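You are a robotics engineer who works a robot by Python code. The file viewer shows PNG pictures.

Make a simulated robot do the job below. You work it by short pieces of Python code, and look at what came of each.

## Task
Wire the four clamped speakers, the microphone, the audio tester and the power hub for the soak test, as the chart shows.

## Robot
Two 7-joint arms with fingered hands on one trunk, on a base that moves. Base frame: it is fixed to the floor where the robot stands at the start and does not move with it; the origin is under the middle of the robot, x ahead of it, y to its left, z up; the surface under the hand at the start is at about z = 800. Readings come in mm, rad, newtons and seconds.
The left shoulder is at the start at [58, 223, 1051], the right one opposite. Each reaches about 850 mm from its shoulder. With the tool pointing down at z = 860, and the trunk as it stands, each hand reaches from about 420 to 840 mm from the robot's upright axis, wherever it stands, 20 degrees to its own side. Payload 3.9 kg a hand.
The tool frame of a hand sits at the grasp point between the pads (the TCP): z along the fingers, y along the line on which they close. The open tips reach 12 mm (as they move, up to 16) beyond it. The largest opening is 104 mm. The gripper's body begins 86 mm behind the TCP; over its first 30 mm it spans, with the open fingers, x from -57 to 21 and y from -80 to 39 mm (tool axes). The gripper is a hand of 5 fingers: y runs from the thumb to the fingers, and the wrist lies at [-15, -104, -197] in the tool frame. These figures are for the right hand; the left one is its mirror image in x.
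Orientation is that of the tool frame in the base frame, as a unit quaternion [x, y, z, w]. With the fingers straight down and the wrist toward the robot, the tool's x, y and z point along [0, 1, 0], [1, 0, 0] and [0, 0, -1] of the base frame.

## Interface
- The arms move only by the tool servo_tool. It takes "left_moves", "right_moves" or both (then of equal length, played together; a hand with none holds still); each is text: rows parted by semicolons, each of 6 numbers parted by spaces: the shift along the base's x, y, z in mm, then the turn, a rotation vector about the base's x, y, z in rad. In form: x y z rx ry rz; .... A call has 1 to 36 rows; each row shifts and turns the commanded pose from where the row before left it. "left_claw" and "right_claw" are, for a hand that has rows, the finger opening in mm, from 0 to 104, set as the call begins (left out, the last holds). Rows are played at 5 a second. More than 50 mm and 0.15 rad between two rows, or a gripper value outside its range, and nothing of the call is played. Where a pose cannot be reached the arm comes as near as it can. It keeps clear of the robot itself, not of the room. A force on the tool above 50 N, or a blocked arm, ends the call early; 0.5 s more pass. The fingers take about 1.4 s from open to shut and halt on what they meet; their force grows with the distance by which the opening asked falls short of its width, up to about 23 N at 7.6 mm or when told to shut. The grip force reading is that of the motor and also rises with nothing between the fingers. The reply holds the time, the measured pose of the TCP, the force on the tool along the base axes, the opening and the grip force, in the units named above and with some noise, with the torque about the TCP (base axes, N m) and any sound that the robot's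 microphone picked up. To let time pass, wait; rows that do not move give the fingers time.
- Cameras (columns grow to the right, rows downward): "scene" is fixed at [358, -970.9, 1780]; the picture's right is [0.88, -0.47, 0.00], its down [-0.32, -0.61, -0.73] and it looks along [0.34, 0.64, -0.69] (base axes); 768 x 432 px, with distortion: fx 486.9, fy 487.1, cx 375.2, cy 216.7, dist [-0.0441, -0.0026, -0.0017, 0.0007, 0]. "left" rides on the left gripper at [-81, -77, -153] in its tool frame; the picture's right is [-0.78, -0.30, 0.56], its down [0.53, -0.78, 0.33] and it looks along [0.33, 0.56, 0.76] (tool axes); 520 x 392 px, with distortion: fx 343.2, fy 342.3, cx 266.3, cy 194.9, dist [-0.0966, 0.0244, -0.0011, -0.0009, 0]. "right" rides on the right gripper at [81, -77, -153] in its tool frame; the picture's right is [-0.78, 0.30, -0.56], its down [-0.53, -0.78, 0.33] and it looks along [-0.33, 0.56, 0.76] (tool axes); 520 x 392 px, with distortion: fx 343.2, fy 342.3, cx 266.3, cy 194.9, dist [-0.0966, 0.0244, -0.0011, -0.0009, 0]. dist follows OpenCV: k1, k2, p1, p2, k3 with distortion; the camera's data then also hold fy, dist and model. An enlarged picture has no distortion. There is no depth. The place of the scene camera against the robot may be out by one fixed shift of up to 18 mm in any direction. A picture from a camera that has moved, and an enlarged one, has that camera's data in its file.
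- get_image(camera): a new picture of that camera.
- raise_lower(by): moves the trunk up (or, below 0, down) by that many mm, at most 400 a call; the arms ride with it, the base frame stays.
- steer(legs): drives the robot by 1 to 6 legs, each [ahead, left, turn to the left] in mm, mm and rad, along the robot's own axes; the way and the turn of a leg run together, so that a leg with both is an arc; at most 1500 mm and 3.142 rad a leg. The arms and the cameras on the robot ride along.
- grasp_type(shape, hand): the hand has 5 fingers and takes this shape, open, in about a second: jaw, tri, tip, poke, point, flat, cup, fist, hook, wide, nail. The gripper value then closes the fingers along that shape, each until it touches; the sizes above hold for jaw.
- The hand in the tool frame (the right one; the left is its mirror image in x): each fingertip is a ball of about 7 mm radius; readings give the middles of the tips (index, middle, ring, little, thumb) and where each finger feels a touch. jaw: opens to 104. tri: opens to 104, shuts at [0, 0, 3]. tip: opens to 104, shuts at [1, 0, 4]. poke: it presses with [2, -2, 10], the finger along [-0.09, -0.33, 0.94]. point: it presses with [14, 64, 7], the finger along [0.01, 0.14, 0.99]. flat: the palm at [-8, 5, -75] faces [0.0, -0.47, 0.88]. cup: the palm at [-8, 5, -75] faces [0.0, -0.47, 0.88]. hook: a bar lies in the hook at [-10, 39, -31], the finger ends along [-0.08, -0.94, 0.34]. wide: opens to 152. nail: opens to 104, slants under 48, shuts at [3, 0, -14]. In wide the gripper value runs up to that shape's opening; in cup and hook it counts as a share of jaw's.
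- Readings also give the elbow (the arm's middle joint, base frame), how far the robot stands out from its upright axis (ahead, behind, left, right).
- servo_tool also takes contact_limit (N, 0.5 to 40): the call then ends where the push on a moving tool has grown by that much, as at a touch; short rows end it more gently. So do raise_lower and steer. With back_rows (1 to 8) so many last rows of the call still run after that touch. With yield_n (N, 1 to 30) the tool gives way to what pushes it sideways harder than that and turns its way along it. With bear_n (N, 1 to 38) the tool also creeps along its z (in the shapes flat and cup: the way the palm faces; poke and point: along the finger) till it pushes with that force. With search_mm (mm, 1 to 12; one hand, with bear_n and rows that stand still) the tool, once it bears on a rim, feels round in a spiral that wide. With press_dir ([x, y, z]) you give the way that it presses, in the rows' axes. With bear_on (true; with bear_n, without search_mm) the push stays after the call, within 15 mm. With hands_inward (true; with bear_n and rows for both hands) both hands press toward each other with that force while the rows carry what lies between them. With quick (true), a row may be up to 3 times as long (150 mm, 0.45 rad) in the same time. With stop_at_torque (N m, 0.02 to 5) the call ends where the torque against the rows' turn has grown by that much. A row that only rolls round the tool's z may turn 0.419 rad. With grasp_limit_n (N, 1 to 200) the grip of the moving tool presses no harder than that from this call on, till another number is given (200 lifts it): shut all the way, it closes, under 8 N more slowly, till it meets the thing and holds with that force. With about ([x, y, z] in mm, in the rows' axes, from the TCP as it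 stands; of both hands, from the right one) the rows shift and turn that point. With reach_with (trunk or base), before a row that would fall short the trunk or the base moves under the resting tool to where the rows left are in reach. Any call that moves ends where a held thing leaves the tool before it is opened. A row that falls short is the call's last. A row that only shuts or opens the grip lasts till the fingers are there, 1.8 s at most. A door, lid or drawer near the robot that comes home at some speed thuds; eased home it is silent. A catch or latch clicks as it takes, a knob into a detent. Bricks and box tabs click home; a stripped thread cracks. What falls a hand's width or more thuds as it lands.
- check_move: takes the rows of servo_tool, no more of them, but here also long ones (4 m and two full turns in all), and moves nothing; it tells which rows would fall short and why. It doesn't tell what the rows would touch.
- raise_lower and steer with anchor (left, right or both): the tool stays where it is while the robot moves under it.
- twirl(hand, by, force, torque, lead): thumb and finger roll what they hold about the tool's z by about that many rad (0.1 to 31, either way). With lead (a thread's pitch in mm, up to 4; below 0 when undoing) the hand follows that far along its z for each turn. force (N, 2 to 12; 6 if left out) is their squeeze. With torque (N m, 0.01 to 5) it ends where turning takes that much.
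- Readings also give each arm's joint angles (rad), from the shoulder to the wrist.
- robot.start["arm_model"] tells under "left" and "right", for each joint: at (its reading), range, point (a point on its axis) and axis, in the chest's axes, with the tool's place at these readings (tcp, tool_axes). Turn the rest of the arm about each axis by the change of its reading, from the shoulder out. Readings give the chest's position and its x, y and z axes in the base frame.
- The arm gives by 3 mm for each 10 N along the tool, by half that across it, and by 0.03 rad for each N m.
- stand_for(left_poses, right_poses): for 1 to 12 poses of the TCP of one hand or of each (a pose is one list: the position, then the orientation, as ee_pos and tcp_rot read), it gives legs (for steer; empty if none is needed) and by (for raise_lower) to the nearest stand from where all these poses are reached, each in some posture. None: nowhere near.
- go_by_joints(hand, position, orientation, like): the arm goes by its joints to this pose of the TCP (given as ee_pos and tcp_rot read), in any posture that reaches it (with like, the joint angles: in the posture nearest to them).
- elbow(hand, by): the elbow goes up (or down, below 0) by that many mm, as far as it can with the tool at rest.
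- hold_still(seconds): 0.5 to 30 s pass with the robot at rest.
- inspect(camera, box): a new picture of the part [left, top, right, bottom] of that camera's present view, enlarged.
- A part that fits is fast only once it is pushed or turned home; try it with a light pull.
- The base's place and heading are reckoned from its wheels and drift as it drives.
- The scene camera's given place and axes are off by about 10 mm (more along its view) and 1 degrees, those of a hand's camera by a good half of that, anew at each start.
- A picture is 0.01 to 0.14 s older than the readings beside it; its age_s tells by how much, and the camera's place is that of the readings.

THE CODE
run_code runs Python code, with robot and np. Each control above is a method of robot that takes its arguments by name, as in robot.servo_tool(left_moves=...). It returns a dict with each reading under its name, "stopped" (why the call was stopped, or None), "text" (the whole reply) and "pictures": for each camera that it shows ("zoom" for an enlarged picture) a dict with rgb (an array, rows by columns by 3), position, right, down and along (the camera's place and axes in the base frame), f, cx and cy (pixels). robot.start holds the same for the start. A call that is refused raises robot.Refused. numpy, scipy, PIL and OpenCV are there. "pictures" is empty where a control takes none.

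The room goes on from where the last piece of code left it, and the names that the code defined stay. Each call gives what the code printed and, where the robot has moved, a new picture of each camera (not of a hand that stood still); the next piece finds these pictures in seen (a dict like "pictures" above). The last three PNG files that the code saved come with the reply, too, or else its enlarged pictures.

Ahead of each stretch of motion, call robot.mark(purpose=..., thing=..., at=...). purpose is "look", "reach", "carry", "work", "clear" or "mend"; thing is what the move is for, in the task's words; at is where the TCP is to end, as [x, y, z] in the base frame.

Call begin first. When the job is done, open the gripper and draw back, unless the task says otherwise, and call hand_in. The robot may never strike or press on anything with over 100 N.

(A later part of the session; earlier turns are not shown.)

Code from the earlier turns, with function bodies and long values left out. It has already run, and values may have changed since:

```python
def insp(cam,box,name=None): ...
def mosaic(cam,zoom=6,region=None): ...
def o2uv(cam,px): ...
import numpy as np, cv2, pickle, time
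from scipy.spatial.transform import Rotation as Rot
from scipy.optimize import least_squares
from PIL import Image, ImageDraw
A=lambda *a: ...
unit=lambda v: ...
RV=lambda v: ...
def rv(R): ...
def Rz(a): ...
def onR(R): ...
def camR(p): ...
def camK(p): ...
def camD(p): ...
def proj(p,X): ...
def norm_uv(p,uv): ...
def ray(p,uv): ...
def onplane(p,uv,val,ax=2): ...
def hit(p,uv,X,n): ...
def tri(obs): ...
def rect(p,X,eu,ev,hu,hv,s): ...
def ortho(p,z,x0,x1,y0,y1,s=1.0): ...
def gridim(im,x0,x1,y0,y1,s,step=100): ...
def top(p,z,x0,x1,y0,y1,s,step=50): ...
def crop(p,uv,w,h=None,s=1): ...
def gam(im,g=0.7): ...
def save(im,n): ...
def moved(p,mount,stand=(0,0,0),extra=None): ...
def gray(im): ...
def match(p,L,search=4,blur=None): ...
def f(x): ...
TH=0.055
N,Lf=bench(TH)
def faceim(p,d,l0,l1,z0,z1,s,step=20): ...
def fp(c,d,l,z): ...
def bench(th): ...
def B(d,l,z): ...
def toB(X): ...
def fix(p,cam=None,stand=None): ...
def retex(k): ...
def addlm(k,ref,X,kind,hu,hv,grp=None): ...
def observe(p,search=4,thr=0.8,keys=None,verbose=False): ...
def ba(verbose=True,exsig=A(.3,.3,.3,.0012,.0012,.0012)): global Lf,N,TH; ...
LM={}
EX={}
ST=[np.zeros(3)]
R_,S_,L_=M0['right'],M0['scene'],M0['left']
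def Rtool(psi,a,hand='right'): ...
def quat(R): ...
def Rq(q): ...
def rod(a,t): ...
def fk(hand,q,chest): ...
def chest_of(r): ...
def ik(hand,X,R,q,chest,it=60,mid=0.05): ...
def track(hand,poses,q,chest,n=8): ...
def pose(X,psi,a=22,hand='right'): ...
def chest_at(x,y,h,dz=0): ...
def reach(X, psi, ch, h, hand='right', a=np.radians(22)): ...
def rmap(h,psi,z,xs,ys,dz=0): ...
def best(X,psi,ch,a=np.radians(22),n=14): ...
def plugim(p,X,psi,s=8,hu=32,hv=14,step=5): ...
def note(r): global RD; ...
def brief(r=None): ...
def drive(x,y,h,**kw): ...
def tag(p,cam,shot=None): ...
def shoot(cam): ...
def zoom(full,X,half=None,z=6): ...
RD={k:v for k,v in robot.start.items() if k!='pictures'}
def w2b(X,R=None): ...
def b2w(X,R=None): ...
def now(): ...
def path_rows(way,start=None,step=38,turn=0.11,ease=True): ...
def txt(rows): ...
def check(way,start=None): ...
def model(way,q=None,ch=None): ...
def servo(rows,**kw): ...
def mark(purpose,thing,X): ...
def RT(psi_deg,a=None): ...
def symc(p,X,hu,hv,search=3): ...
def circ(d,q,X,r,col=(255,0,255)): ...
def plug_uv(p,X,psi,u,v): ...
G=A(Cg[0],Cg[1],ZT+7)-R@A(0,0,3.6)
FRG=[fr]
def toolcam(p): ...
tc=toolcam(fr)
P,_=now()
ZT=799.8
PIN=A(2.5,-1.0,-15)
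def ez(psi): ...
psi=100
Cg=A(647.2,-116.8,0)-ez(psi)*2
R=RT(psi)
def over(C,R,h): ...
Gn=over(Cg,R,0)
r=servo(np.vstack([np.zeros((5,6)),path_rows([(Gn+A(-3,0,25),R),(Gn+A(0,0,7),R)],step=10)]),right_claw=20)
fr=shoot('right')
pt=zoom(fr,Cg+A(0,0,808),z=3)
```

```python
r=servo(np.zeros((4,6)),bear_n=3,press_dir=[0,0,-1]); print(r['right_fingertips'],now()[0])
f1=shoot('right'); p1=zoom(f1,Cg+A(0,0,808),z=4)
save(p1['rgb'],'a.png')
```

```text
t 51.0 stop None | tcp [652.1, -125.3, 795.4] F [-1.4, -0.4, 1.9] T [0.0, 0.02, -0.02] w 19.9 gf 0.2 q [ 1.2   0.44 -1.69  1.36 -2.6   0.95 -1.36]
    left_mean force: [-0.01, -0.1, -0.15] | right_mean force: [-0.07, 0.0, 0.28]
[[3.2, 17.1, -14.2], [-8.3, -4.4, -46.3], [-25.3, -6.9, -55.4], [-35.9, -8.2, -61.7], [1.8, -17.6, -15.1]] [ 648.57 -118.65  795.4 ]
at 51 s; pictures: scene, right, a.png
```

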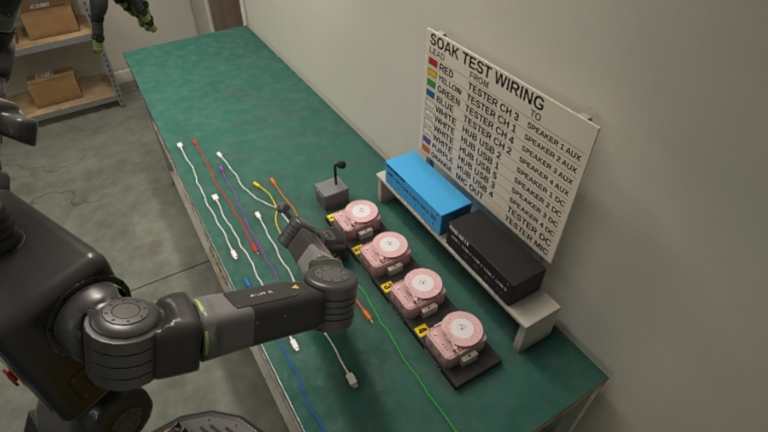

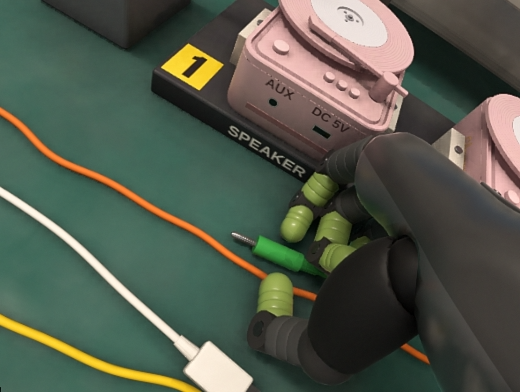

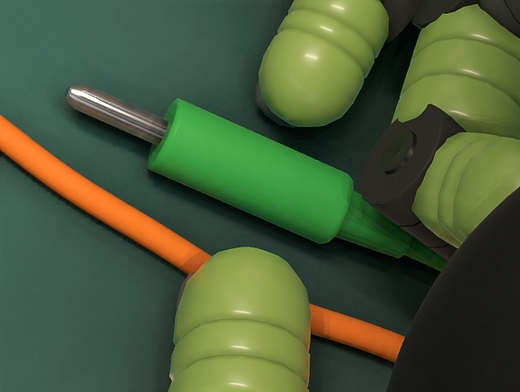

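```python
r=servo(np.zeros((3,6)),bear_n=3,press_dir=[0,0,-1]); print(now()[0])
r=servo(np.zeros((1,6)),right_claw=0,grasp_limit_n=5,bear_n=3,press_dir=[0,0,-1]); print(r['right_fingertips'],now()[0])
f1=shoot('right'); p1=zoom(f1,Cg+A(0,0,808),z=4)
save(p1['rgb'],'a.png')
```

```text
t 51.8 stop None | tcp [652.2, -125.3, 794.9] F [-0.8, 0.8, 2.8] T [0.01, 0.03, -0.01] w 20.2 gf 0.0 q [ 1.2   0.44 -1.69  1.36 -2.6   0.95 -1.36]
    left_mean force: [-0.08, -0.1, 0.17] | right_mean force: [-0.01, 0.23, 1.69]
[ 648.67 -118.65  794.9 ]
t 53.5 stop None | tcp [650.5, -124.9, 796.6] F [-4.0, -2.7, 4.9] T [-0.03, 0.03, 0.02] w 3.2 gf 4.8 q [ 1.2   0.44 -1.69  1.36 -2.6   0.95 -1.36]
    right_touch: [[2.1, 1.2, -10.0], -, -, -, [2.1, -8.3, -12.4]]
[[3.9, 5.6, -13.5], [-8.4, -4.2, -53.3], [-25.3, -6.5, -61.2], [-36.6, -7.9, -66.0], [2.7, -14.0, -14.7]] [ 646.96 -118.27  796.6 ]
at 54 s; pictures: scene, right, a.png
```

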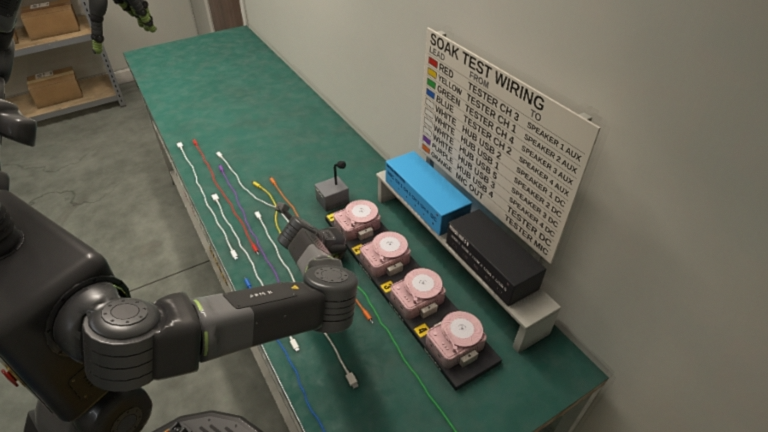

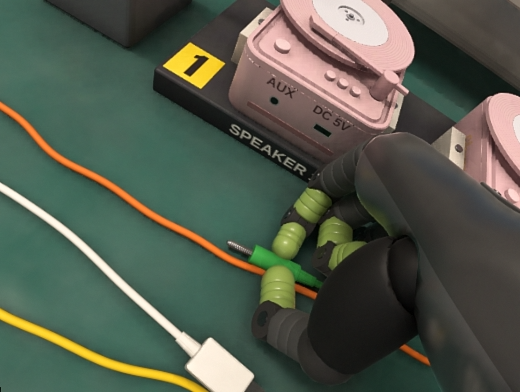

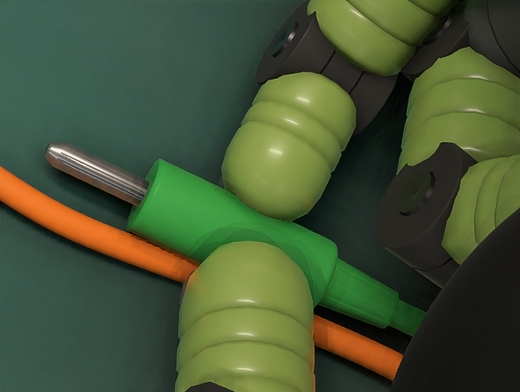

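```python
FRG.append(f1); ZG=[p1]+[zoom(f1,LM[k]['X'],z=3) for k in ('oA1','l1')]
mark('carry','green lead, left plug',B(660,-406,826))
r=servo([[0,0,4,0,0,0],[0,0,8,0,0,0],[0,0,8,0,0,0]]); print(r['right_fingertips'],now()[0])
f2=shoot('right'); p2=zoom(f2,now()[0]+now()[1]@PIN,z=4)
save(p2['rgb'],'a.png')
```

```text
t 55.0 stop None | tcp [651.8, -125.0, 813.4] F [0.0, -0.8, -0.2] T [0.02, -0.02, -0.01] w 1.5 gf 5.1 q [ 1.23  0.46 -1.68  1.4  -2.57  0.98 -1.37]
    right_touch: [[1.7, 0.5, -10.1], -, -, -, [2.9, -8.1, -11.1]]
[[3.9, 5.6, -13.5], [-8.0, -3.4, -57.7], [-25.1, -4.5, -63.6], [-37.0, -6.0, -70.0], [2.6, -12.7, -14.9]] [ 648.26 -118.35  813.4 ]
at 55 s; pictures: scene, right, a.png
```

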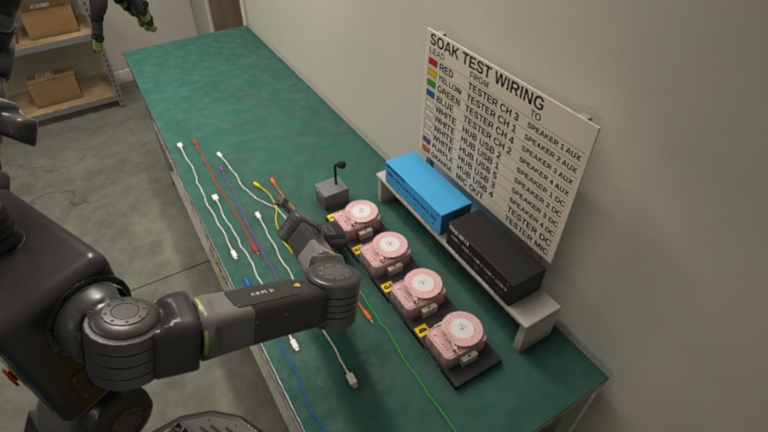

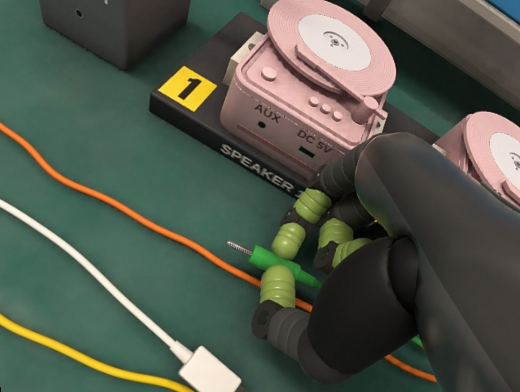

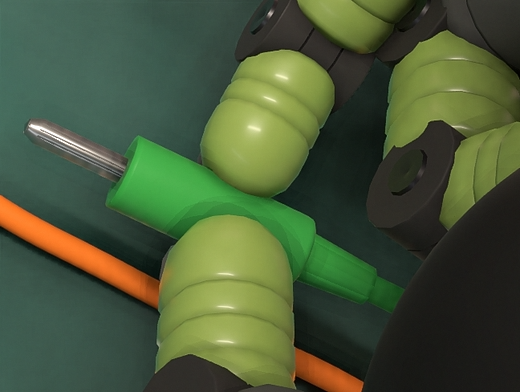

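```python
r=servo(np.zeros((3,6)),right_claw=0,grasp_limit_n=14); print(r['right_fingertips'],now()[0])
f3=shoot('right'); p3=zoom(f3,now()[0]+now()[1]@PIN,z=4)
save(np.hstack([p2['rgb'],p3['rgb']]),'a.png')
```

```text
t 55.8 stop None | tcp [651.5, -125.1, 813.4] F [0.3, 0.2, 0.2] T [0.03, 0.02, 0.02] w 0.2 gf 13.9 q [ 1.23  0.46 -1.68  1.4  -2.57  0.98 -1.37]
    left_mean force: [0.11, -0.38, 0.11] | right_mean force: [-0.39, -0.1, 0.03] | right_touch: [[1.9, 0.5, -8.7], -, -, -, [3.6, -8.1, -9.8]]
[[4.3, 5.4, -11.4], [-7.6, -2.9, -58.0], [-25.5, -4.8, -65.1], [-37.0, -6.0, -70.0], [2.6, -12.7, -14.9]] [ 647.96 -118.46  813.4 ]
at 56 s; pictures: scene, a.png
```

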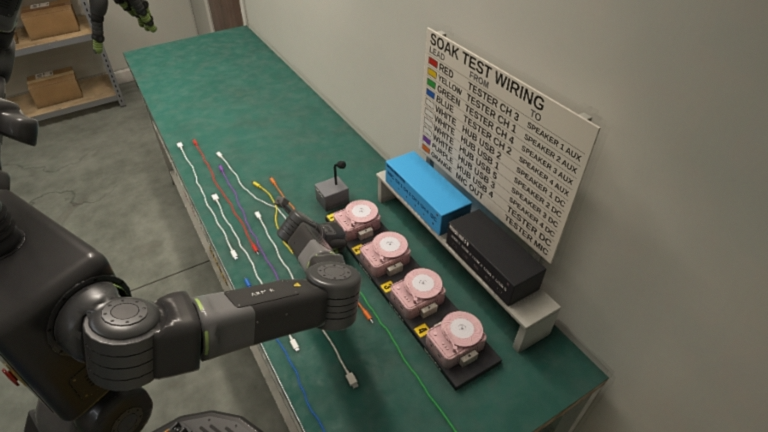

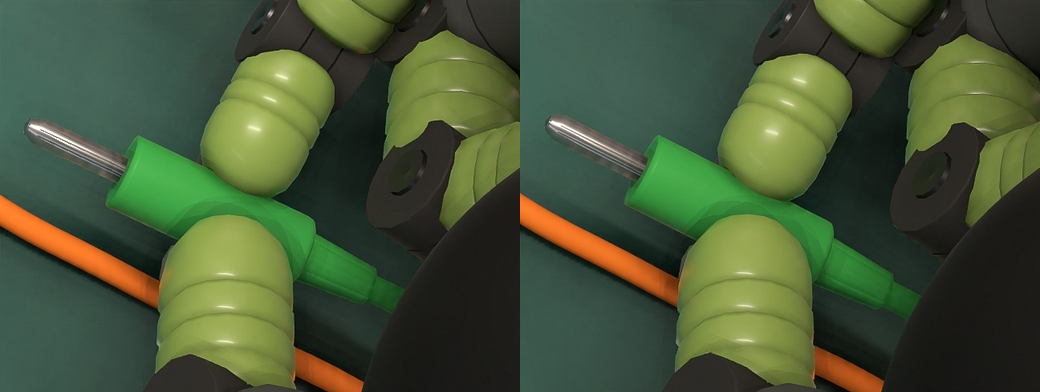

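```python
lib6=r'''
from scipy.ndimage import map_coordinates
# plug frame: origin = middle of the body's front face, x = plug axis, y = left, z = up
PL={'jack':dict(round=True,r=5.25,pr=1.75,pl=13.7),'barrel':dict(round=True,r=5.25,pr=2.75,pl=9.5),
    'A':dict(round=False,w=8.0,h=4.0,pw=6.0,ph=2.25,pl=10.0),'C':dict(round=False,w=6.0,h=3.5,pw=4.15,ph=1.25,pl=7.0)}
def Rplug(yaw,pitch=0,roll=0): return Rz(yaw)@RV([0,-pitch,0])@RV([roll,0,0])
def ypr(R):
    a=Rot.from_matrix(R).as_euler('ZYX'); return np.degrees([a[0],-a[1],a[2]])
def outline(kind,cam):
    """edge points (plug frame) with their tangents, seen from cam (plug frame); third: the part's name"""
    m=PL[kind]; P=[];T=[];K=[]
    def seg(a,b,k,n=None):
        a,b=A(a),A(b); n=n or max(2,int(np.linalg.norm(b-a)/0.8))
        for s in (np.arange(n)+.5)/n: P.append(a+(b-a)*s); T.append(unit(b-a)); K.append(k)
    ph=np.arctan2(cam[2],cam[1]); D=np.hypot(cam[1],cam[2])
    def cyl(x0,x1,r0,r1,k):
        for s in (1,-1):
            t=ph+s*np.arccos(r0/D); seg((x0,r0*np.cos(t),r0*np.sin(t)),(x1,r1*np.cos(t),r1*np.sin(t)),k)
    def arc(x,r,t0,t1,k,n=10):
        for t in np.linspace(t0,t1,n): P.append(A(x,r*np.cos(t),r*np.sin(t))); T.append(A(0,-np.sin(t),np.cos(t))); K.append(k)
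    def hull(x0,x1,w,h,k,rr,x1w=None):
        # silhouette of a rounded box
        pts=[]
        for sx,x in ((-1,x0),(1,x1)):
            for sy in (-1,1):
                for sz in (-1,1): pts.append((x-sx*rr,sy*(w-rr),sz*(h-rr)))
        pts=A(pts); v=unit(pts.mean(0)-cam); e1=unit(np.cross(v,(0.01,0.02,1))); e2=np.cross(v,e1)
        c=pts-cam; uv=np.stack([c@e1,c@e2],1)/(c@v)[:,None]
        ii=cv2.convexHull((uv*1000).astype(np.float32),returnPoints=False).ravel(); mid=pts.mean(0)
        for a,b in zip(ii,np.roll(ii,-1)):
            a,b=pts[a],pts[b]; n=unit(np.cross(b-a,a-cam)); n*=np.sign(n@(a-mid))
            if np.linalg.norm(b-a)>1.5: seg(a+n*rr,b+n*rr,k)
    if m['round']:
        r,pr,pl=m['r'],m['pr'],m['pl']
        cyl(-25.2,-0.8,r,r,'body'); cyl(0.8 if cam[0]>0 else min(5,1+4*abs(cam[0])/D),pl-2.5,pr,pr,'pin')
        if cam[0]>0: arc(0,r-.15,ph+np.pi-1.3,ph+np.pi-.55,'front',5); arc(0,r-.15,ph+np.pi+.55,ph+np.pi+1.3,'front',5); arc(-25.8,r-.1,ph-1.2,ph+1.2,'rear')
        else: arc(-0.2,r-.1,ph-1.2,ph+1.2,'front'); arc(-26,r-.15,ph+np.pi-1.3,ph+np.pi-.75,'rear',4); arc(-26,r-.15,ph+np.pi+.75,ph+np.pi+1.3,'rear',4)
        t=ph if cam[0]<0 else ph+np.pi
        arc(pl,pr-.9,t-.6,t+.6,'tip',5)
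    else:
        hull(-26,0,m['w'],m['h'],'body',0.9); n0=len(P)
        hull(-3,m['pl']-.5,m['pw'],m['ph'],'pin',0.5)
    cyl(-35.5,-28.5,2.45,2.9,'relief')
    P,T,K=A(P),A(T),np.array(K)
    if not m['round']:
        def blocked(p,lo,hi):
            d=cam-p; t0=(A(lo)-p)/d; t1=(A(hi)-p)/d
            return np.minimum(t0,t1).max()<np.maximum(t0,t1).min()
        keep=[]
        for p,k in zip(P,K):
            if k=='body': keep.append(not blocked(p,(0,-m['pw']-.6,-m['ph']),(m['pl'],m['pw']+.6,m['ph'])) or (p[0]>-2 and p[2]>0 and cam[0]<0)) ; keep[-1]=keep[-1] and not (p[0]<-24 and abs(p[1])<3.6 and (p[2]<0 or cam[0]<-26))
            else: keep.append(not blocked(p,(-26.6,-m['w'],-m['h']),(0.6,m['w'],m['h'])))
        P,T,K=P[keep],T[keep],K[keep]
    return P,T,K
def finger_caps():
    """capsules (a,b,r) of thumb and index in the world, nail shape, from the present readings"""
    P,R=now(); ft=A(RD['right_fingertips']); i,t=ft[0],ft[4]
    caps=[(i,i+A(0,14,-8),7.3),(i+A(0,14,-8),i+A(1,27,-27),8.5),(i+A(1,27,-27),A(12,25,-80),9.5),(t,t+A(0,-28,-8),8.3),(t+A(0,-28,-8),A(0,-42,-55),10),(A(0,-42,-58),A(0,-35,-90),18),
          (ft[1],A(-9,0,-36),8),(A(-9,0,-36),A(-10,24,-32),9),(A(-25,0,-42),A(-27,22,-36),9),(A(-39,0,-46),A(-43,20,-42),9),(A(-10,24,-32),A(-10,25,-80),9.5),(A(-27,22,-36),A(-28,24,-80),9.5),(A(-43,20,-42),A(-48,20,-82),9)]
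    return [(P+R@a,P+R@b,r) for a,b,r in caps]
def hidden(X,cam,caps,mg=0.8):
    out=np.zeros(len(X),bool); d=cam-X; d/=np.linalg.norm(d,axis=1)[:,None]
    for a,b,r in caps:
        for s in np.linspace(0,1,7):
            c=a+(b-a)*s-X; t=(c*d).sum(1); out|=(np.linalg.norm(c-d*t[:,None],axis=1)<r+mg)&(t>-r)
    return out
def fitplug(kind,views,C,R,sig=(3,3,3,.15,.15,.15),search=(3,2,1.2,.7,.5),skip=(),extra=None):
    """views: (corrected picture, capsules). Gives the front face's middle, the axes, and the sd's."""
    C0,R0=A(C),R.copy(); C=A(C); sig=A(sig)
    ims=[cv2.GaussianBlur(np.sqrt(q['rgb'].astype(np.float32)+4)*16,(0,0),1.0) for q,_ in views]
    for se in search:
        data=[]
        for vi,((q,caps),im) in enumerate(zip(views,ims)):
            P,T,K=outline(kind,R.T@(q['position']-C)); X=C+P@R.T
            ok=~hidden(X,q['position'],caps)&np.array([(vi,k) not in skip for k in K]); P,T,K,X=P[ok],T[ok],K[ok],X[ok]
            if not len(P): continue
            u=proj(q,X); t=proj(q,X+.1*T@R.T)-u; t/=np.linalg.norm(t,axis=1)[:,None]; n=np.stack([t[:,1],-t[:,0]],1)
            sc=q['f']/np.linalg.norm(C-q['position']); ss=np.arange(-se*sc-1,se*sc+1.01,.5)
            prof=0
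            for o in (-1,0,1):
                g=u[:,None]+n[:,None]*ss[None,:,None]+t[:,None]*o*sc*.25
                prof=prof+np.stack([map_coordinates(im[...,c],[g[...,1],g[...,0]],order=1,mode='nearest') for c in range(3)],-1)/3
            gr=np.linalg.norm(prof[:,2:]-prof[:,:-2],axis=-1); s2=ss[1:-1]
            gw=np.minimum(gr,25)**.7*gr**.3*np.exp(-.5*(s2/(se*sc*.8+1))**2); j=gw.argmax(1)
            for i in range(len(P)):
                if gr[i,j[i]]<4 or j[i] in (0,len(s2)-1): continue
                a,b,c=gr[i,j[i]-1:j[i]+2]; off=np.clip(.5*(a-c)/(a-2*b+c-1e-9),-1,1) if a-2*b+c<0 else 0
                data.append((vi,P[i],n[i],u[i]+n[i]*(s2[j[i]]+.5*off),sc,np.hypot(.12,.7/sc)))
        vi=np.array([d[0] for d in data]); P=A([d[1] for d in data]); n=A([d[2] for d in data]); U=A([d[3] for d in data]); sc=A([d[4] for d in data]); sg=A([d[5] for d in data])
        def f(x):
            Rn=R@RV(x[3:]); Cn=C+x[:3]; X=Cn+P@Rn.T; e=np.zeros(len(P))
            for k,(q,_) in enumerate(views):
                m=vi==k
                if m.any(): e[m]=((proj(q,X[m])-U[m])*n[m]).sum(1)/sc[m]/sg[m]
            c=1.5+2*se; e=np.sign(e)*c*np.sqrt(np.log1p((e/c)**2))*.5
            return np.r_[e,R0.T@(Cn-C0)/sig[:3],rv(R0.T@Rn)/sig[3:],extra(Cn,Rn) if extra else []]
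        s=least_squares(f,np.zeros(6),x_scale=[1,1,1,.03,.03,.03]); C=C+s.x[:3]; R=R@RV(s.x[3:])
    sd=np.sqrt(np.diag(np.linalg.inv(s.jac.T@s.jac)))
    return C,R,dict(sd=np.r_[sd[:3],np.degrees(sd[3:])].round(2),n=np.bincount(vi,minlength=len(views)),med=round(float(np.median(np.abs(s.fun[:len(P)]))*2),2))
def overlay(kind,q,caps,C,R,half=30,px=400,marks=(),ctr=None,g=0.75):
    sc=q['f']/np.linalg.norm(C-q['position']); s=px/(2*half*sc); c=proj(q,C-R[:,0]*5 if ctr is None else ctr); w=px/s
    im=cv2.warpAffine(q['rgb'],np.array([[s,0,px/2-c[0]*s],[0,s,px/2-c[1]*s]]),(px,px),flags=cv2.INTER_CUBIC)
    I=Image.fromarray(gam(im,g)); d=ImageDraw.Draw(I); to=lambda X:(proj(q,X)-c)*s+px/2
    P,T,K=outline(kind,R.T@(q['position']-C)); X=C+P@R.T
    for u,h in zip(to(X),hidden(X,q['position'],caps)):
        if not h: d.rectangle([u[0]-.5,u[1]-.5,u[0]+.5,u[1]+.5],fill=(255,0,255))
    for X in marks:
        u=to(X); d.line([u[0]-4,u[1],u[0]+4,u[1]],fill=(0,255,255)); d.line([u[0],u[1]-4,u[0],u[1]+4],fill=(0,255,255))
    return np.array(I)
def pinch():
    t=RD.get('right_touch'); ft=A(RD['right_fingertips']); return (ft[0]+ft[4])/2
'''
open('lib6.py','w').write(lib6); exec(lib6)
P,R=now(); q=fix(p3); caps=finger_caps()
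Rp=Rplug(np.radians(psi)); C=P+R@A(3,-3.8,-9.3)+Rp[:,0]*13
C1,R1,inf=fitplug('jack',[(q,caps)],C,Rp,sig=(4,2,2,.01,.2,.2)); print(inf,ypr(R1),R.T@(C1-P),R.T@(C1-13*R1[:,0]-P))
save(np.hstack([overlay('jack',q,caps,C,Rp,28,500),overlay('jack',q,caps,C1,R1,28,500)]),'a.png')
print(RD.get('right_touch'))
```

```text
{'sd': array([0.45, 0.1 , 0.97, 0.58, 2.25, 1.06]), 'n': array([82]), 'med': 0.57} [98.55  2.58  0.03] [15.63 -1.38 -2.01] [ 2.93 -1.62 -4.81]
[[1.9, 0.5, -8.7], None, None, None, [3.6, -8.1, -9.8]]
at 56 s; pictures: a.png
```

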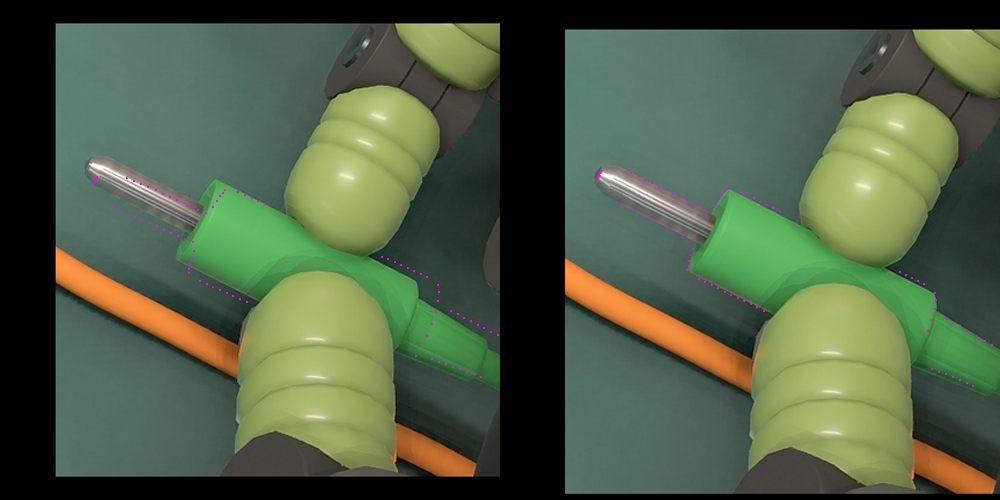

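```python
for p in [FRG[-1]]+ZG[1:]: observe(p,4,.8)
st=ba(); print(toB(LM['oA3']['X']))
PL['jack'].update(r=5.1,pl=14)
P,R=now(); HC=A(15.8,-2.6,-4.5); HR=R.T@Rplug(np.radians(98.8),np.radians(2))   # plug in the tool frame
def tool_for(C,Rp): 
    Rt=Rp@HR.T; return A(C)-Rt@HC,Rt
def plugnow():
    P,R=now(); return P+R@HC,R@HR
def sock(k): return LM['o'+k]['X'].copy()
def pre(k,gap,kind,roll=0): return tool_for(sock(k)-N*(gap+PL[kind]['pl']),Rplug(TH,0,np.radians(roll)))
T=pre('A3',10,'jack')
way=[tool_for(B(630,-190,850),Rplug(np.radians(85))),tool_for(B(635,-350,860),Rplug(np.radians(30))),tool_for(B(655,-404,843),Rplug(TH+.03)),T]
print(check(way))
mark('carry','green lead, plug to speaker 3 AUX',T[0])
r=servo(path_rows(way,step=30,turn=.1)); print(r['right_elbow'])
fr=shoot('right'); sf=shoot('scene'); C,Rp=plugnow()
ph=zoom(fr,C,z=4); ps=zoom(sf,C+N*8); save(np.hstack([ph['rgb'],crop(ps,proj(fix(ps),C+N*8),196,196,2)]),'a.png')
```

```text
scene [-3.14 20.03 -6.09] [10.  -1.6 -0.6] sd [2.47 0.99 1.67] [0.8 2.3 2.3]
right [-1.86 -2.93  2.07] [ 6.1 -2.8  4.6] sd [0.63 0.61 0.8 ] [1.9 1.8 2.6]
left [-0.28 -2.58  1.8 ] [ -2.2 -10.7   3.7] sd [1.81 1.85 1.73] [2.8 2.7 2.9]
th 0.0527 {'chart': np.float64(971.8), 'hub': np.float64(872.2), 'lab': np.float64(817.7), 'mic': np.float64(714.1), 's1': np.float64(700.6), 's2': np.float64(700.6), 's3': np.float64(700.6), 's4': np.float64(700.6), 'spin': np.float64(864.7), 'tester': np.float64(872.4), 'hsock': np.float64(872.0), 'knob': np.float64(859.0), 'plate': np.float64(696.2), 'ss1': np.float64(700.5), 'ss2': np.float64(700.5), 'ss3': np.float64(700.5), 'ss4': np.float64(700.5), 'tsock': np.float64(872.0)}
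[ 700.48 -406.83  839.57]
every row is in reach
right fingertips at the last pose, as now bent (base frame): [[685.0, -387.0, 844.0], [663.0, -380.0, 886.0], [645.0, -379.0, 889.0], [632.0, -379.0, 891.0], [683.0, -369.0, 847.0]]
t 60.0 stop None | tcp [683.6, -380.5, 833.2] F [0.6, -0.2, -0.2] T [0.03, 0.02, -0.02] w 0.2 gf 14.5 q [ 1.24  0.66 -1.62  1.43 -2.19  1.84 -0.24]
    right_touch: [[1.6, -0.6, -9.1], -, -, -, [3.3, -8.1, -10.3]]
[523.7, -555.3, 1114.7]
at 60 s; pictures: scene, right, a.png
```

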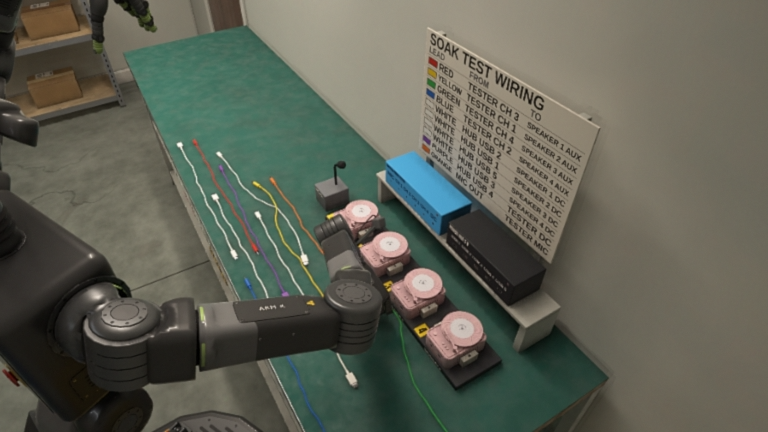

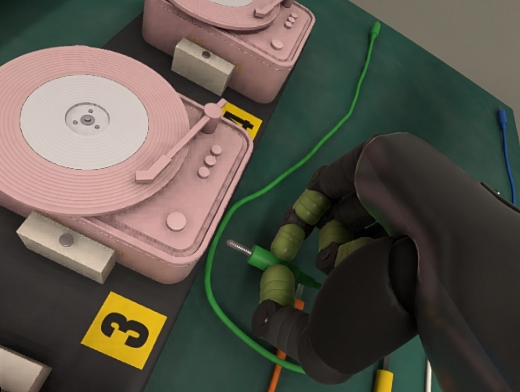

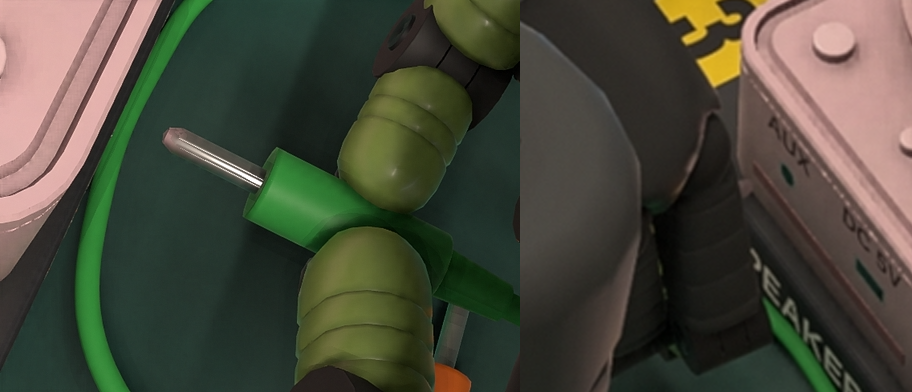

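```python
def localize(fr,n=4,z=3,prefer=None):
    """match the landmarks in a hand picture and in a few enlargements near the hand"""
    got=observe(fr,8,.8); q=fix(fr); P=now()[0] if prefer is None else prefer
    done=set(); zs=[]
    for k in sorted(got,key=lambda k:np.linalg.norm(LM[k]['X']-P)):
        if k in done or len(zs)>=n: continue
        p=zoom(fr,LM[k]['X'],z=z); zs.append(p); done|=set(observe(p,6,.8))|{k}
    return got,done,zs
# clamp screws as further landmarks
for nm,uvr,uvs in [('scR1',(431,626),None)]:
    pass
got,done,zs=localize(fr); print(got,done)
st=ba(False); print(st[fr['shot']],EX[fr['shot']]*[1,1,1,1e3,1e3,1e3])
caps=finger_caps(); qh=fix(ph); qs=fix(ps)
C1,R1,inf=fitplug('jack',[(qh,caps)],C,Rp,sig=(3,3,3,.01,.15,.15)); print(inf,ypr(R1)-[np.degrees(TH),0,0],toB(C1+14*R1[:,0]),toB(sock('A3')))
save(np.hstack([overlay('jack',qh,caps,C1,R1,28,500,[sock('A3')]),overlay('jack',qs,[],C1,R1,16,500,[sock('A3')],ctr=C1+16*N,g=.6)]),'a.png')
```

```text
['sp3', 'l3'] {'sp3', 'l3'}
(2, 0.12, []) [-0.   -0.1  -0.46  0.03 -0.27  0.04]
{'sd': array([0.15, 0.49, 1.04, 0.57, 2.35, 1.1 ]), 'n': array([80]), 'med': 0.51} [-0.22  0.93  0.09] [ 691.99 -406.63  840.32] [ 700.56 -406.72  839.35]
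at 60 s; pictures: a.png
```

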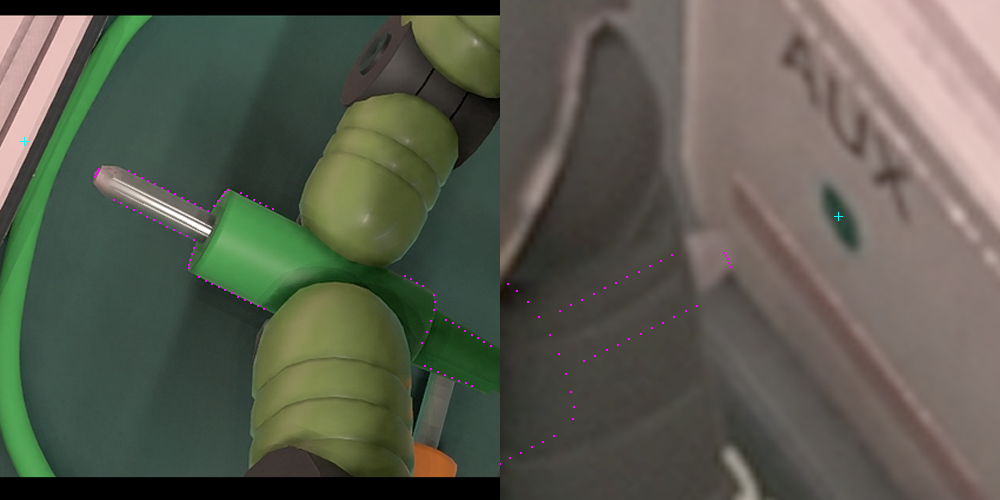

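```python
tip=B(692,-406.35,840.95); P,R=now()
HC=R.T@(tip-14*R1[:,0]-P); HR=R.T@R1
def tipB():
    C,Rp=plugnow(); return toB(C+Rp[:,0]*PL[KIND]['pl'])-toB(sock(SK))
KIND='jack'; SK='A3'; print(tipB())
def brow(dd,dl,dz,w=(0,0,0)):
    Qs=Rz(ST[-1][2]).T; return np.r_[Qs@B(dd,dl,dz),Qs@A(w)]
mark('work','green plug into speaker 3 AUX',P+N*22.5)
r=servo([brow(2,-.3,-1.2),brow(2,-.05,-.4)]+[brow(2,0,0)]*10,contact_limit=6); print(tipB())
fr=shoot('right'); sf=shoot('scene'); C,Rp=plugnow()
ph=zoom(fr,C,z=4); ps=zoom(sf,sock(SK))
def look2(name='a.png'):
    C,Rp=plugnow(); save(np.hstack([overlay(KIND,fix(ph),finger_caps(),C,Rp,28,450,[sock(SK)]),overlay(KIND,fix(ps),finger_caps(),C,Rp,22,450,[sock(SK)],ctr=sock(SK)-N*8,g=.6)]),name)
look2()
```

```text
[-8.56  0.37  1.6 ]
t 62.9 stop stopped in row 12 (right hand): the force on the tool changed by as much as was asked; the commanded pose now lies on the row's line, as far along as the tool got | tcp [702.3, -382.0, 829.4] F [-1.7, 0.7, 0.5] T [0.02, -0.05, 0.04] w 0.2 gf 13.9 q [ 1.25  0.64 -1.62  1.35 -2.2   1.81 -0.29]
    right_touch: [[2.4, 0.3, -8.8], -, -, -, [1.9, -7.8, -9.2]]
[10.05 -1.9  -2.14]
at 63 s; pictures: scene, right, a.png
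```

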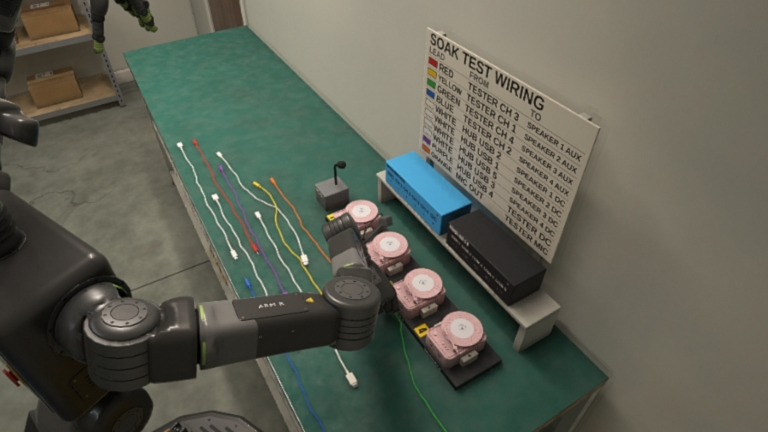

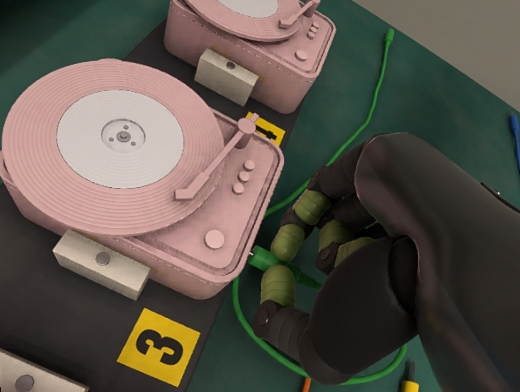

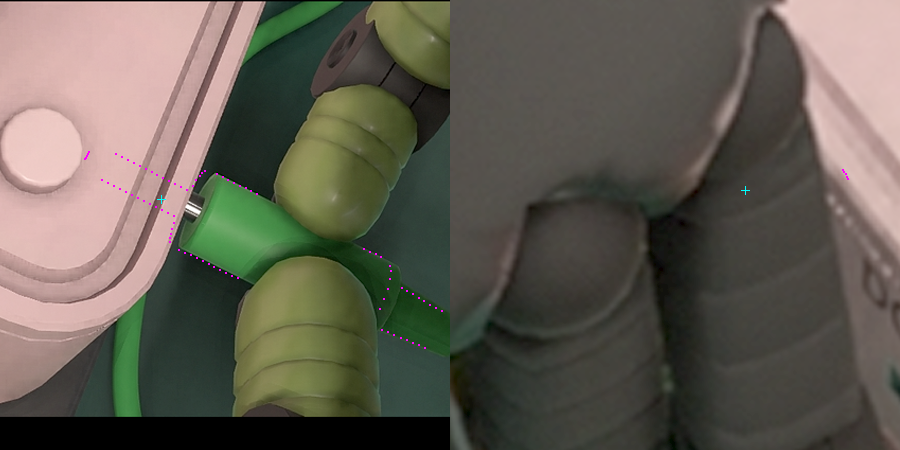

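```python
got,done,zs=localize(fr); print(got,done)
st=ba(False); print(st[fr['shot']],EX[fr['shot']]*[1,1,1,1e3,1e3,1e3])
C,Rp=plugnow()
C2,R2,inf=fitplug('jack',[(fix(ph),finger_caps())],C-N,Rp,sig=(3,3,3,.01,.15,.15),skip=[(0,'tip'),(0,'pin')]); print(inf,ypr(R2)-[np.degrees(TH),0,0],toB(C2)-toB(sock('A3')))
print('cmd pre',w2b(T[0]),'now',RD['right_ee_pos'],ypr(Rq(RD['right_tcp_rot'])@HR),ypr(w2b(*T)[1]@HR))
save(overlay('jack',fix(ph),finger_caps(),C2,R2,28,500,[sock('A3')]),'a.png')
print(r['text'])
```

```text
['sp3', 'l3'] {'sp3', 'l3'}
(2, 0.07, []) [-0.15  0.42 -0.35 -0.66 -0.33 -0.22]
{'sd': array([0.26, 0.5 , 1.06, 0.57, 3.28, 1.52]), 'n': array([55]), 'med': 0.76} [-0.74 -0.26  0.09] [-4.67 -0.3  -1.2 ]
cmd pre [ 682.88 -382.36  831.64] now [702.3, -382.0, 829.4] [2.14 1.04 0.09] [2.   0.94 0.  ]
time_s: 62.9
left_ee_pos: [347.8, 27.5, 1404.3]
left_tcp_rot: [0.509, 0.861, 0.001, 0.0]
left_force: [1.1, 0.1, 0.1]
left_wrist_torque: [0.03, 0.0, -0.01]
left_gripper_width: 103.6
left_finger_force: 0.0
left_shape: jaw
left_fingertips: [[-6.6, 58.5, 2.5], [11.8, 59.0, 4.1], [27.5, 60.7, 0.5], [42.9, 57.6, -18.8], [0.1, -58.8, 2.5]]
left_joint angles: [2.283, 0.644, -1.157, 1.539, 1.595, -2.012, 0.908]
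left_elbow: [91.5, 134.6, 1387.7]
right_ee_pos: [702.3, -382.0, 829.4]
right_tcp_rot: [0.993, 0.029, 0.114, -0.004]
right_force: [-1.7, 0.7, 0.5]
right_wrist_torque: [0.02, -0.05, 0.04]
right_gripper_width: 0.2
right_finger_force: 13.9
right_shape: nail
right_fingertips: [[4.0, 5.3, -13.0], [-7.6, -2.9, -58.0], [-25.5, -4.8, -65.1], [-37.0, -6.0, -70.0], [2.6, -12.7, -14.9]]
right_touch: [[2.4, 0.3, -8.8], -, -, -, [1.9, -7.8, -9.2]]
right_joint angles: [1.25, 0.639, -1.623, 1.346, -2.203, 1.806, -0.288]
right_elbow: [524.3, -545.6, 1118.6]
right joints allow a turn about the tool's z of: [3.665, -1.571]
trunk travel left (down, up): [-323.0, 69.0]
robot x, y, heading: [92.0, -324.2, 0.503]
stands out: [554.0, 353.0, 483.0, 472.0]
chest position: [73.0, -336.7, 1208.0]
chest axes: [[0.8765, 0.481, -0.0197], [-0.4811, 0.8767, 0.0001], [0.0173, 0.0094, 0.9998]]
stopped in row 12 (right hand): the force on the tool changed by as much as was asked; the commanded pose now lies on the row's line, as far along as the tool got
at 63 s; pictures: a.png
```

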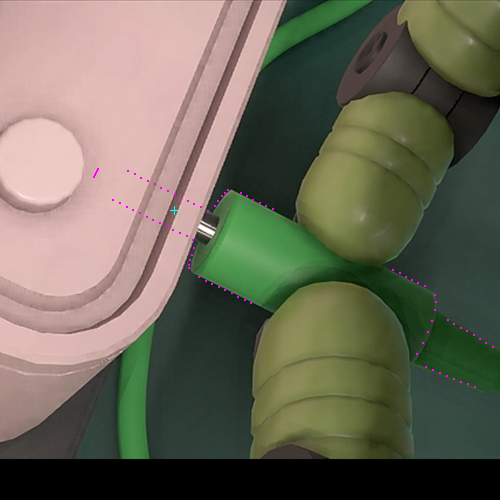

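```python
r=servo([brow(1.5,.2,.4),brow(1.5,.2,.3)]+[brow(1.5,0,0)]*5,contact_limit=14); print(tipB())
fr=shoot('right'); C,Rp=plugnow(); ph=zoom(fr,C,z=4); observe(fr,4); observe(zoom(fr,LM['l3']['X'],z=3),4); ba(False)
C2,R2,inf=fitplug('jack',[(fix(ph),finger_caps())],sock(SK)-N*1,Rp,sig=(3,3,3,.01,.15,.15),skip=[(0,'tip'),(0,'pin'),(0,'front')]); print(inf,ypr(R2)-[np.degrees(TH),0,0],toB(C2)-toB(sock('A3')))
save(overlay('jack',fix(ph),finger_caps(),C2,R2,28,500,[sock('A3')]),'a.png')
```

```text
t 64.7 stop None | tcp [707.6, -382.0, 830.1] F [-7.9, -2.0, 0.6] T [0.03, -0.08, -0.01] w 0.2 gf 13.7 q [ 1.25  0.63 -1.62  1.31 -2.2   1.8  -0.31]
    right_touch: [[2.2, 1.3, -9.4], -, -, -, [-0.3, -8.1, -8.8]]
[15.49 -1.87 -1.51]
{'sd': array([0.65, 0.94, 2.04, 0.57, 3.97, 1.78]), 'n': array([37]), 'med': 0.57} [ 0.14  0.92 -0.02] [-0.76 -0.61 -1.78]
at 65 s; pictures: scene, right, a.png
```

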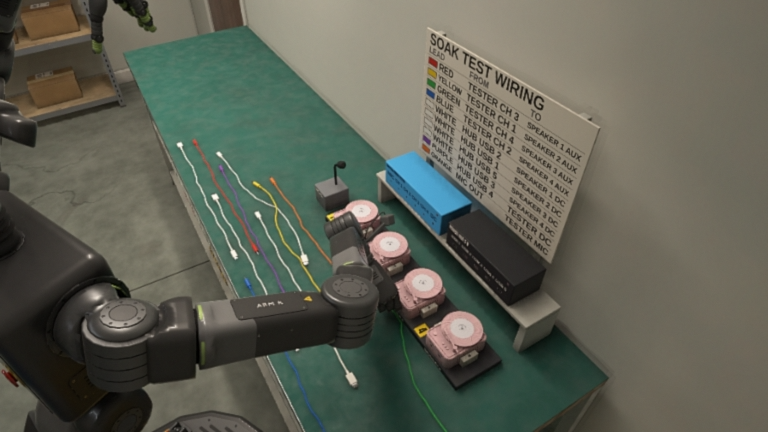

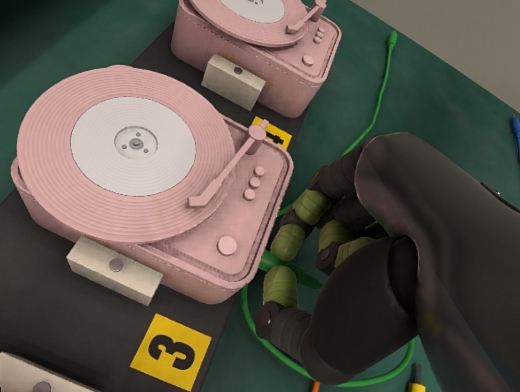

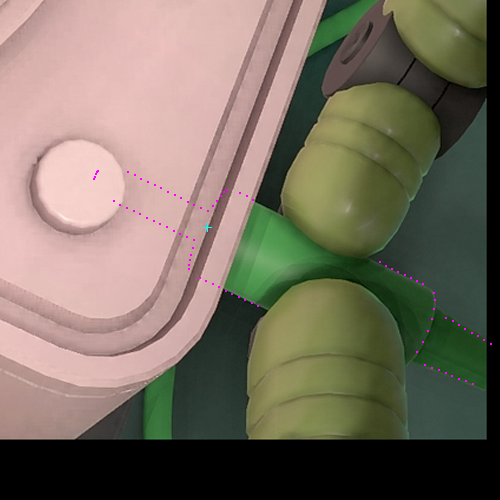

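```python
def seat(name=None,guess=0.5):
    global fr,ph
    fr=shoot('right'); C,Rp=plugnow(); ph=zoom(fr,sock(SK)-N*18,z=4); got,done,zs=localize(fr,2); ba(False)
    C2,R2,inf=fitplug(KIND,[(fix(ph),finger_caps())],sock(SK)-N*guess,Rplug(TH),sig=(3,.3,.3,.01,.02,.02),skip=[(0,'tip'),(0,'pin'),(0,'front')]); print('seat',toB(C2)-toB(sock(SK)),inf,got)
    return overlay(KIND,fix(ph),finger_caps(),C2,R2,28,400,[sock(SK)])
i0=seat()
r=servo([brow(1.5,0,0),brow(1.5,0,0),brow(1,0,0),np.zeros(6),np.zeros(6)]); print(tipB()); i1=seat()
save(np.hstack([i0,i1]),'a.png')
```

```text
seat [-0.03 -0.   -0.02] {'sd': array([0.2 , 0.17, 0.28, 0.57, 1.01, 0.52]), 'n': array([38]), 'med': 0.8} ['sp3', 'l3']
t 65.8 stop None | tcp [709.4, -382.1, 830.4] F [-14.5, -4.4, 0.5] T [0.02, -0.16, -0.02] w 0.2 gf 13.9 q [ 1.25  0.62 -1.63  1.29 -2.2   1.79 -0.32]
    left_mean force: [0.59, -0.05, 0.0] | right_mean force: [-14.91, -3.14, 0.82] | right_touch: [[2.9, 1.4, -8.7], -, -, -, [-0.5, -8.2, -9.2]]
[17.7  -2.2  -1.45]
seat [ 0.43  0.08 -0.07] {'sd': array([0.2 , 0.18, 0.28, 0.57, 1.01, 0.54]), 'n': array([37]), 'med': 0.85} ['sp3']
at 66 s; pictures: scene, a.png
```

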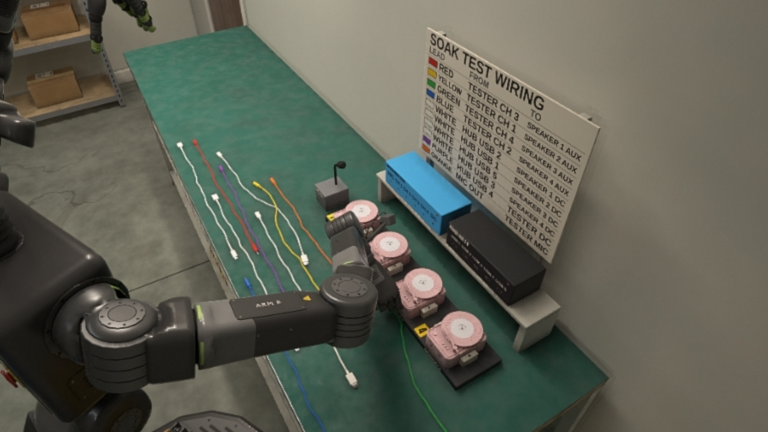

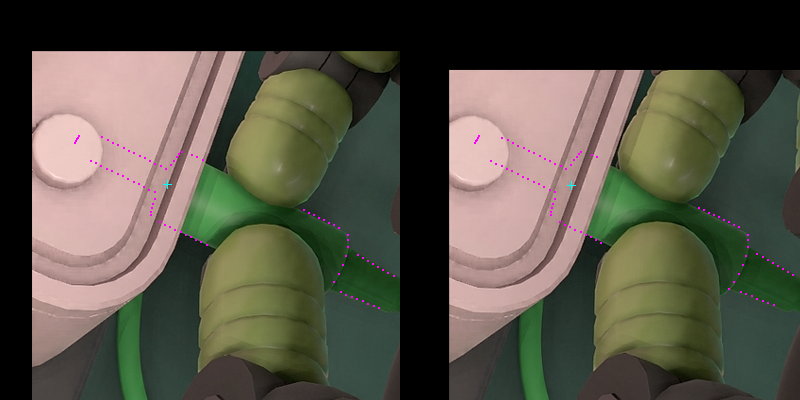

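```python
r=servo([brow(-3.5,0,0),brow(-3.5,0,0),brow(-3,0,0),np.zeros(6),np.zeros(6),np.zeros(6)]); print(tipB()); i1=seat()
save(i1,'a.png')
```

```text
t 67.1 stop None | tcp [708.6, -380.7, 831.1] F [2.9, -1.3, 0.4] T [-0.01, -0.01, 0.02] w 0.2 gf 13.5 q [ 1.25  0.63 -1.62  1.32 -2.2   1.8  -0.3 ]
    left_mean force: [-0.05, -0.14, -0.03] | right_mean force: [2.7, -1.69, -0.18] | right_touch: [[1.4, 0.4, -8.8], -, -, -, [1.2, -7.8, -8.5]]
[16.71 -0.71 -0.69]
seat [ 0.39  0.29 -0.15] {'sd': array([0.18, 0.19, 0.28, 0.57, 1.01, 0.54]), 'n': array([36]), 'med': 0.8} ['sp3', 'l3']
at 67 s; pictures: scene, left, a.png
```

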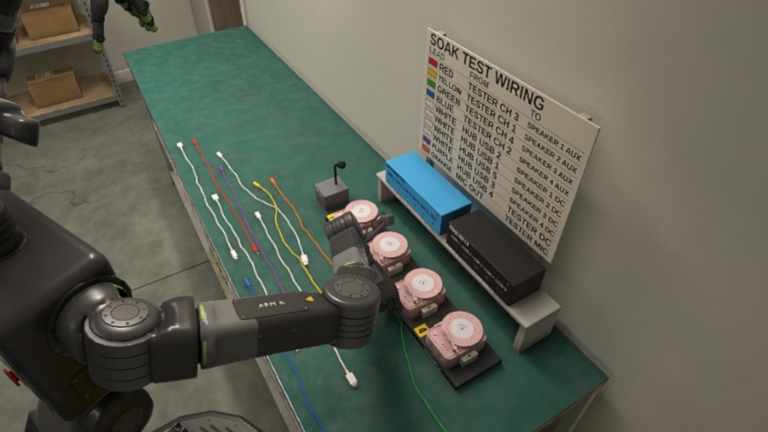

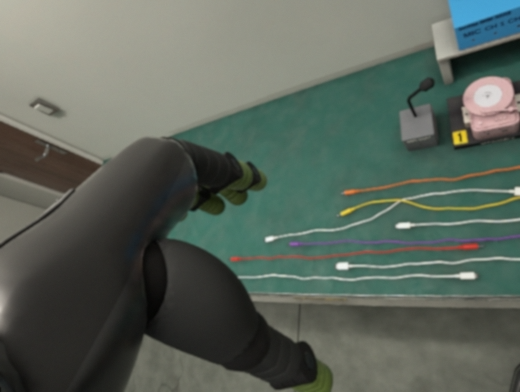

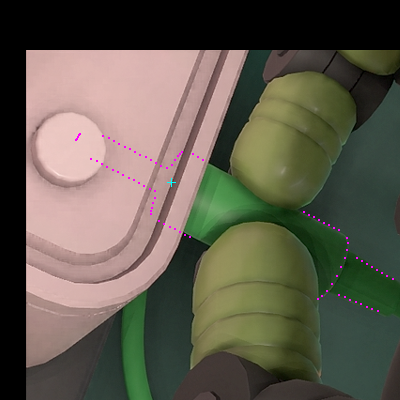

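```python
lib7=r'''
CMD=[None]
def cmd(): return b2w(*CMD[0])
def resync(k=0.6): CMD[0]=(A(RD['right_ee_pos'])-k*A(RD.get('right_mean force',RD['right_force']))*(np.linalg.norm(RD['right_force'])>2),Rq(RD['right_tcp_rot']))
def note(r):
    global RD
    RD={k:v for k,v in RD.items() if k not in('right_touch','right_mean force')}; RD.update({k:v for k,v in r.items() if k!='pictures'}); return r
def servo(rows,**kw):
    rows=A(rows); r=note(robot.servo_tool(right_moves=txt(rows),**kw)); brief(r)
    if r['stopped'] or 'bear_n' in kw or 'short' in r['text']: resync()
    else:
        P,R=CMD[0]
        for w in rows: P=P+w[:3]; R=RV(w[3:])@R
        CMD[0]=(P,R); e=A(r['right_ee_pos'])-P
        if np.linalg.norm(e)>2.5 or np.linalg.norm(rv(R@Rq(r['right_tcp_rot']).T))>.015: print('    off the command by',e,rv(Rq(r['right_tcp_rot'])@R.T)*1e3)
    return r
def go(way,pre=0,post=0,step=38,turn=.11,**kw):
    rows=np.vstack([np.zeros((pre,6)),path_rows(way,start=cmd(),step=step,turn=turn),np.zeros((post,6))])
    assert len(rows)<=36,len(rows)
    return servo(rows,**kw)
def brief(r=None):
    r=r or RD
    print('t',r.get('time_s'),'STOP '+r['stopped'][:70] if r.get('stopped') else '','| tcpB',toB(now()[0]).round(1),'F',r.get('right_mean force',r['right_force']),'w',r['right_gripper_width'],'gf',r['right_finger_force'],'q',np.round(r['right_joint angles'],2))
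    if r.get('right_touch'): print('    touch',r['right_touch'])
    ex=[l for l in r['text'].split('\n') if not l.startswith(('left_','right_','time_s','trunk','robot x','stands','chest','right joints','stopped in'))]
    if ex: print('   ',' | '.join(ex))
def localize(fr,n=4,z=3,prefer=None,search=8):
    got=observe(fr,search,.8); q=fix(fr); P=now()[0] if prefer is None else prefer
    done=set(); zs=[]
    for k in sorted(got,key=lambda k:np.linalg.norm(LM[k]['X']-P)):
        if k in done or len(zs)>=n: continue
        p=zoom(fr,LM[k]['X'],z=z); zs.append(p); done|=set(observe(p,search,.8))|{k}
    return got,done,zs
def ez(psi): return A(np.cos(np.radians(psi)),np.sin(np.radians(psi)),0)
def brow(dd,dl,dz,w=(0,0,0)):
    Qs=Rz(ST[-1][2]).T; return np.r_[Qs@B(dd,dl,dz),Qs@A(w)]
def sock(k): return LM['o'+k]['X'].copy()
def axis_h(kind): m=PL[kind]; return m['r'] if m['round'] else m['h']
def lying(kind,pics,Cc,psi,caps=None,search=(4,2.5,1.5,.8,.5),zsig=.3,px=380):
    """fit a plug lying on the table; Cc = guess of the body's middle. Gives middle, heading, picture"""
    Rp=Rplug(np.radians(psi)); C=A(Cc[0],Cc[1],ZT+axis_h(kind))+13*Rp[:,0]; caps=finger_caps() if caps is None else caps
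    V=[(fix(p),caps) for p in pics]
    C,Rp,inf=fitplug(kind,V,C,Rp,sig=(8,8,zsig,.02,.02,.3),search=search); M=C-13*Rp[:,0]
    print('lying',kind,'mid',M,'B',toB(M),'ypr',ypr(Rp),inf)
    return M,ypr(Rp)[0],np.hstack([overlay(kind,q,c,C,Rp,32,px) for q,c in V])
'''
open('lib7.py','w').write(lib7); exec(lib7); resync()
q=fix(fr); Xg=onplane(q,(391,39),805); Xb=onplane(q,(517,126),805); print(toB(Xg),toB(Xb))
pg=zoom(fr,Xg,z=5); top(fix(pg),805,Xg[0]-40,Xg[0]+40,Xg[1]-50,Xg[1]+50,5,10).save('a.png')
top(q,802,380,760,-800,-300,2).save('b.png')
```

```text
[ 628.63 -757.49  805.  ] [ 420.96 -749.91  805.  ]
at 67 s; pictures: a.png, b.png
```

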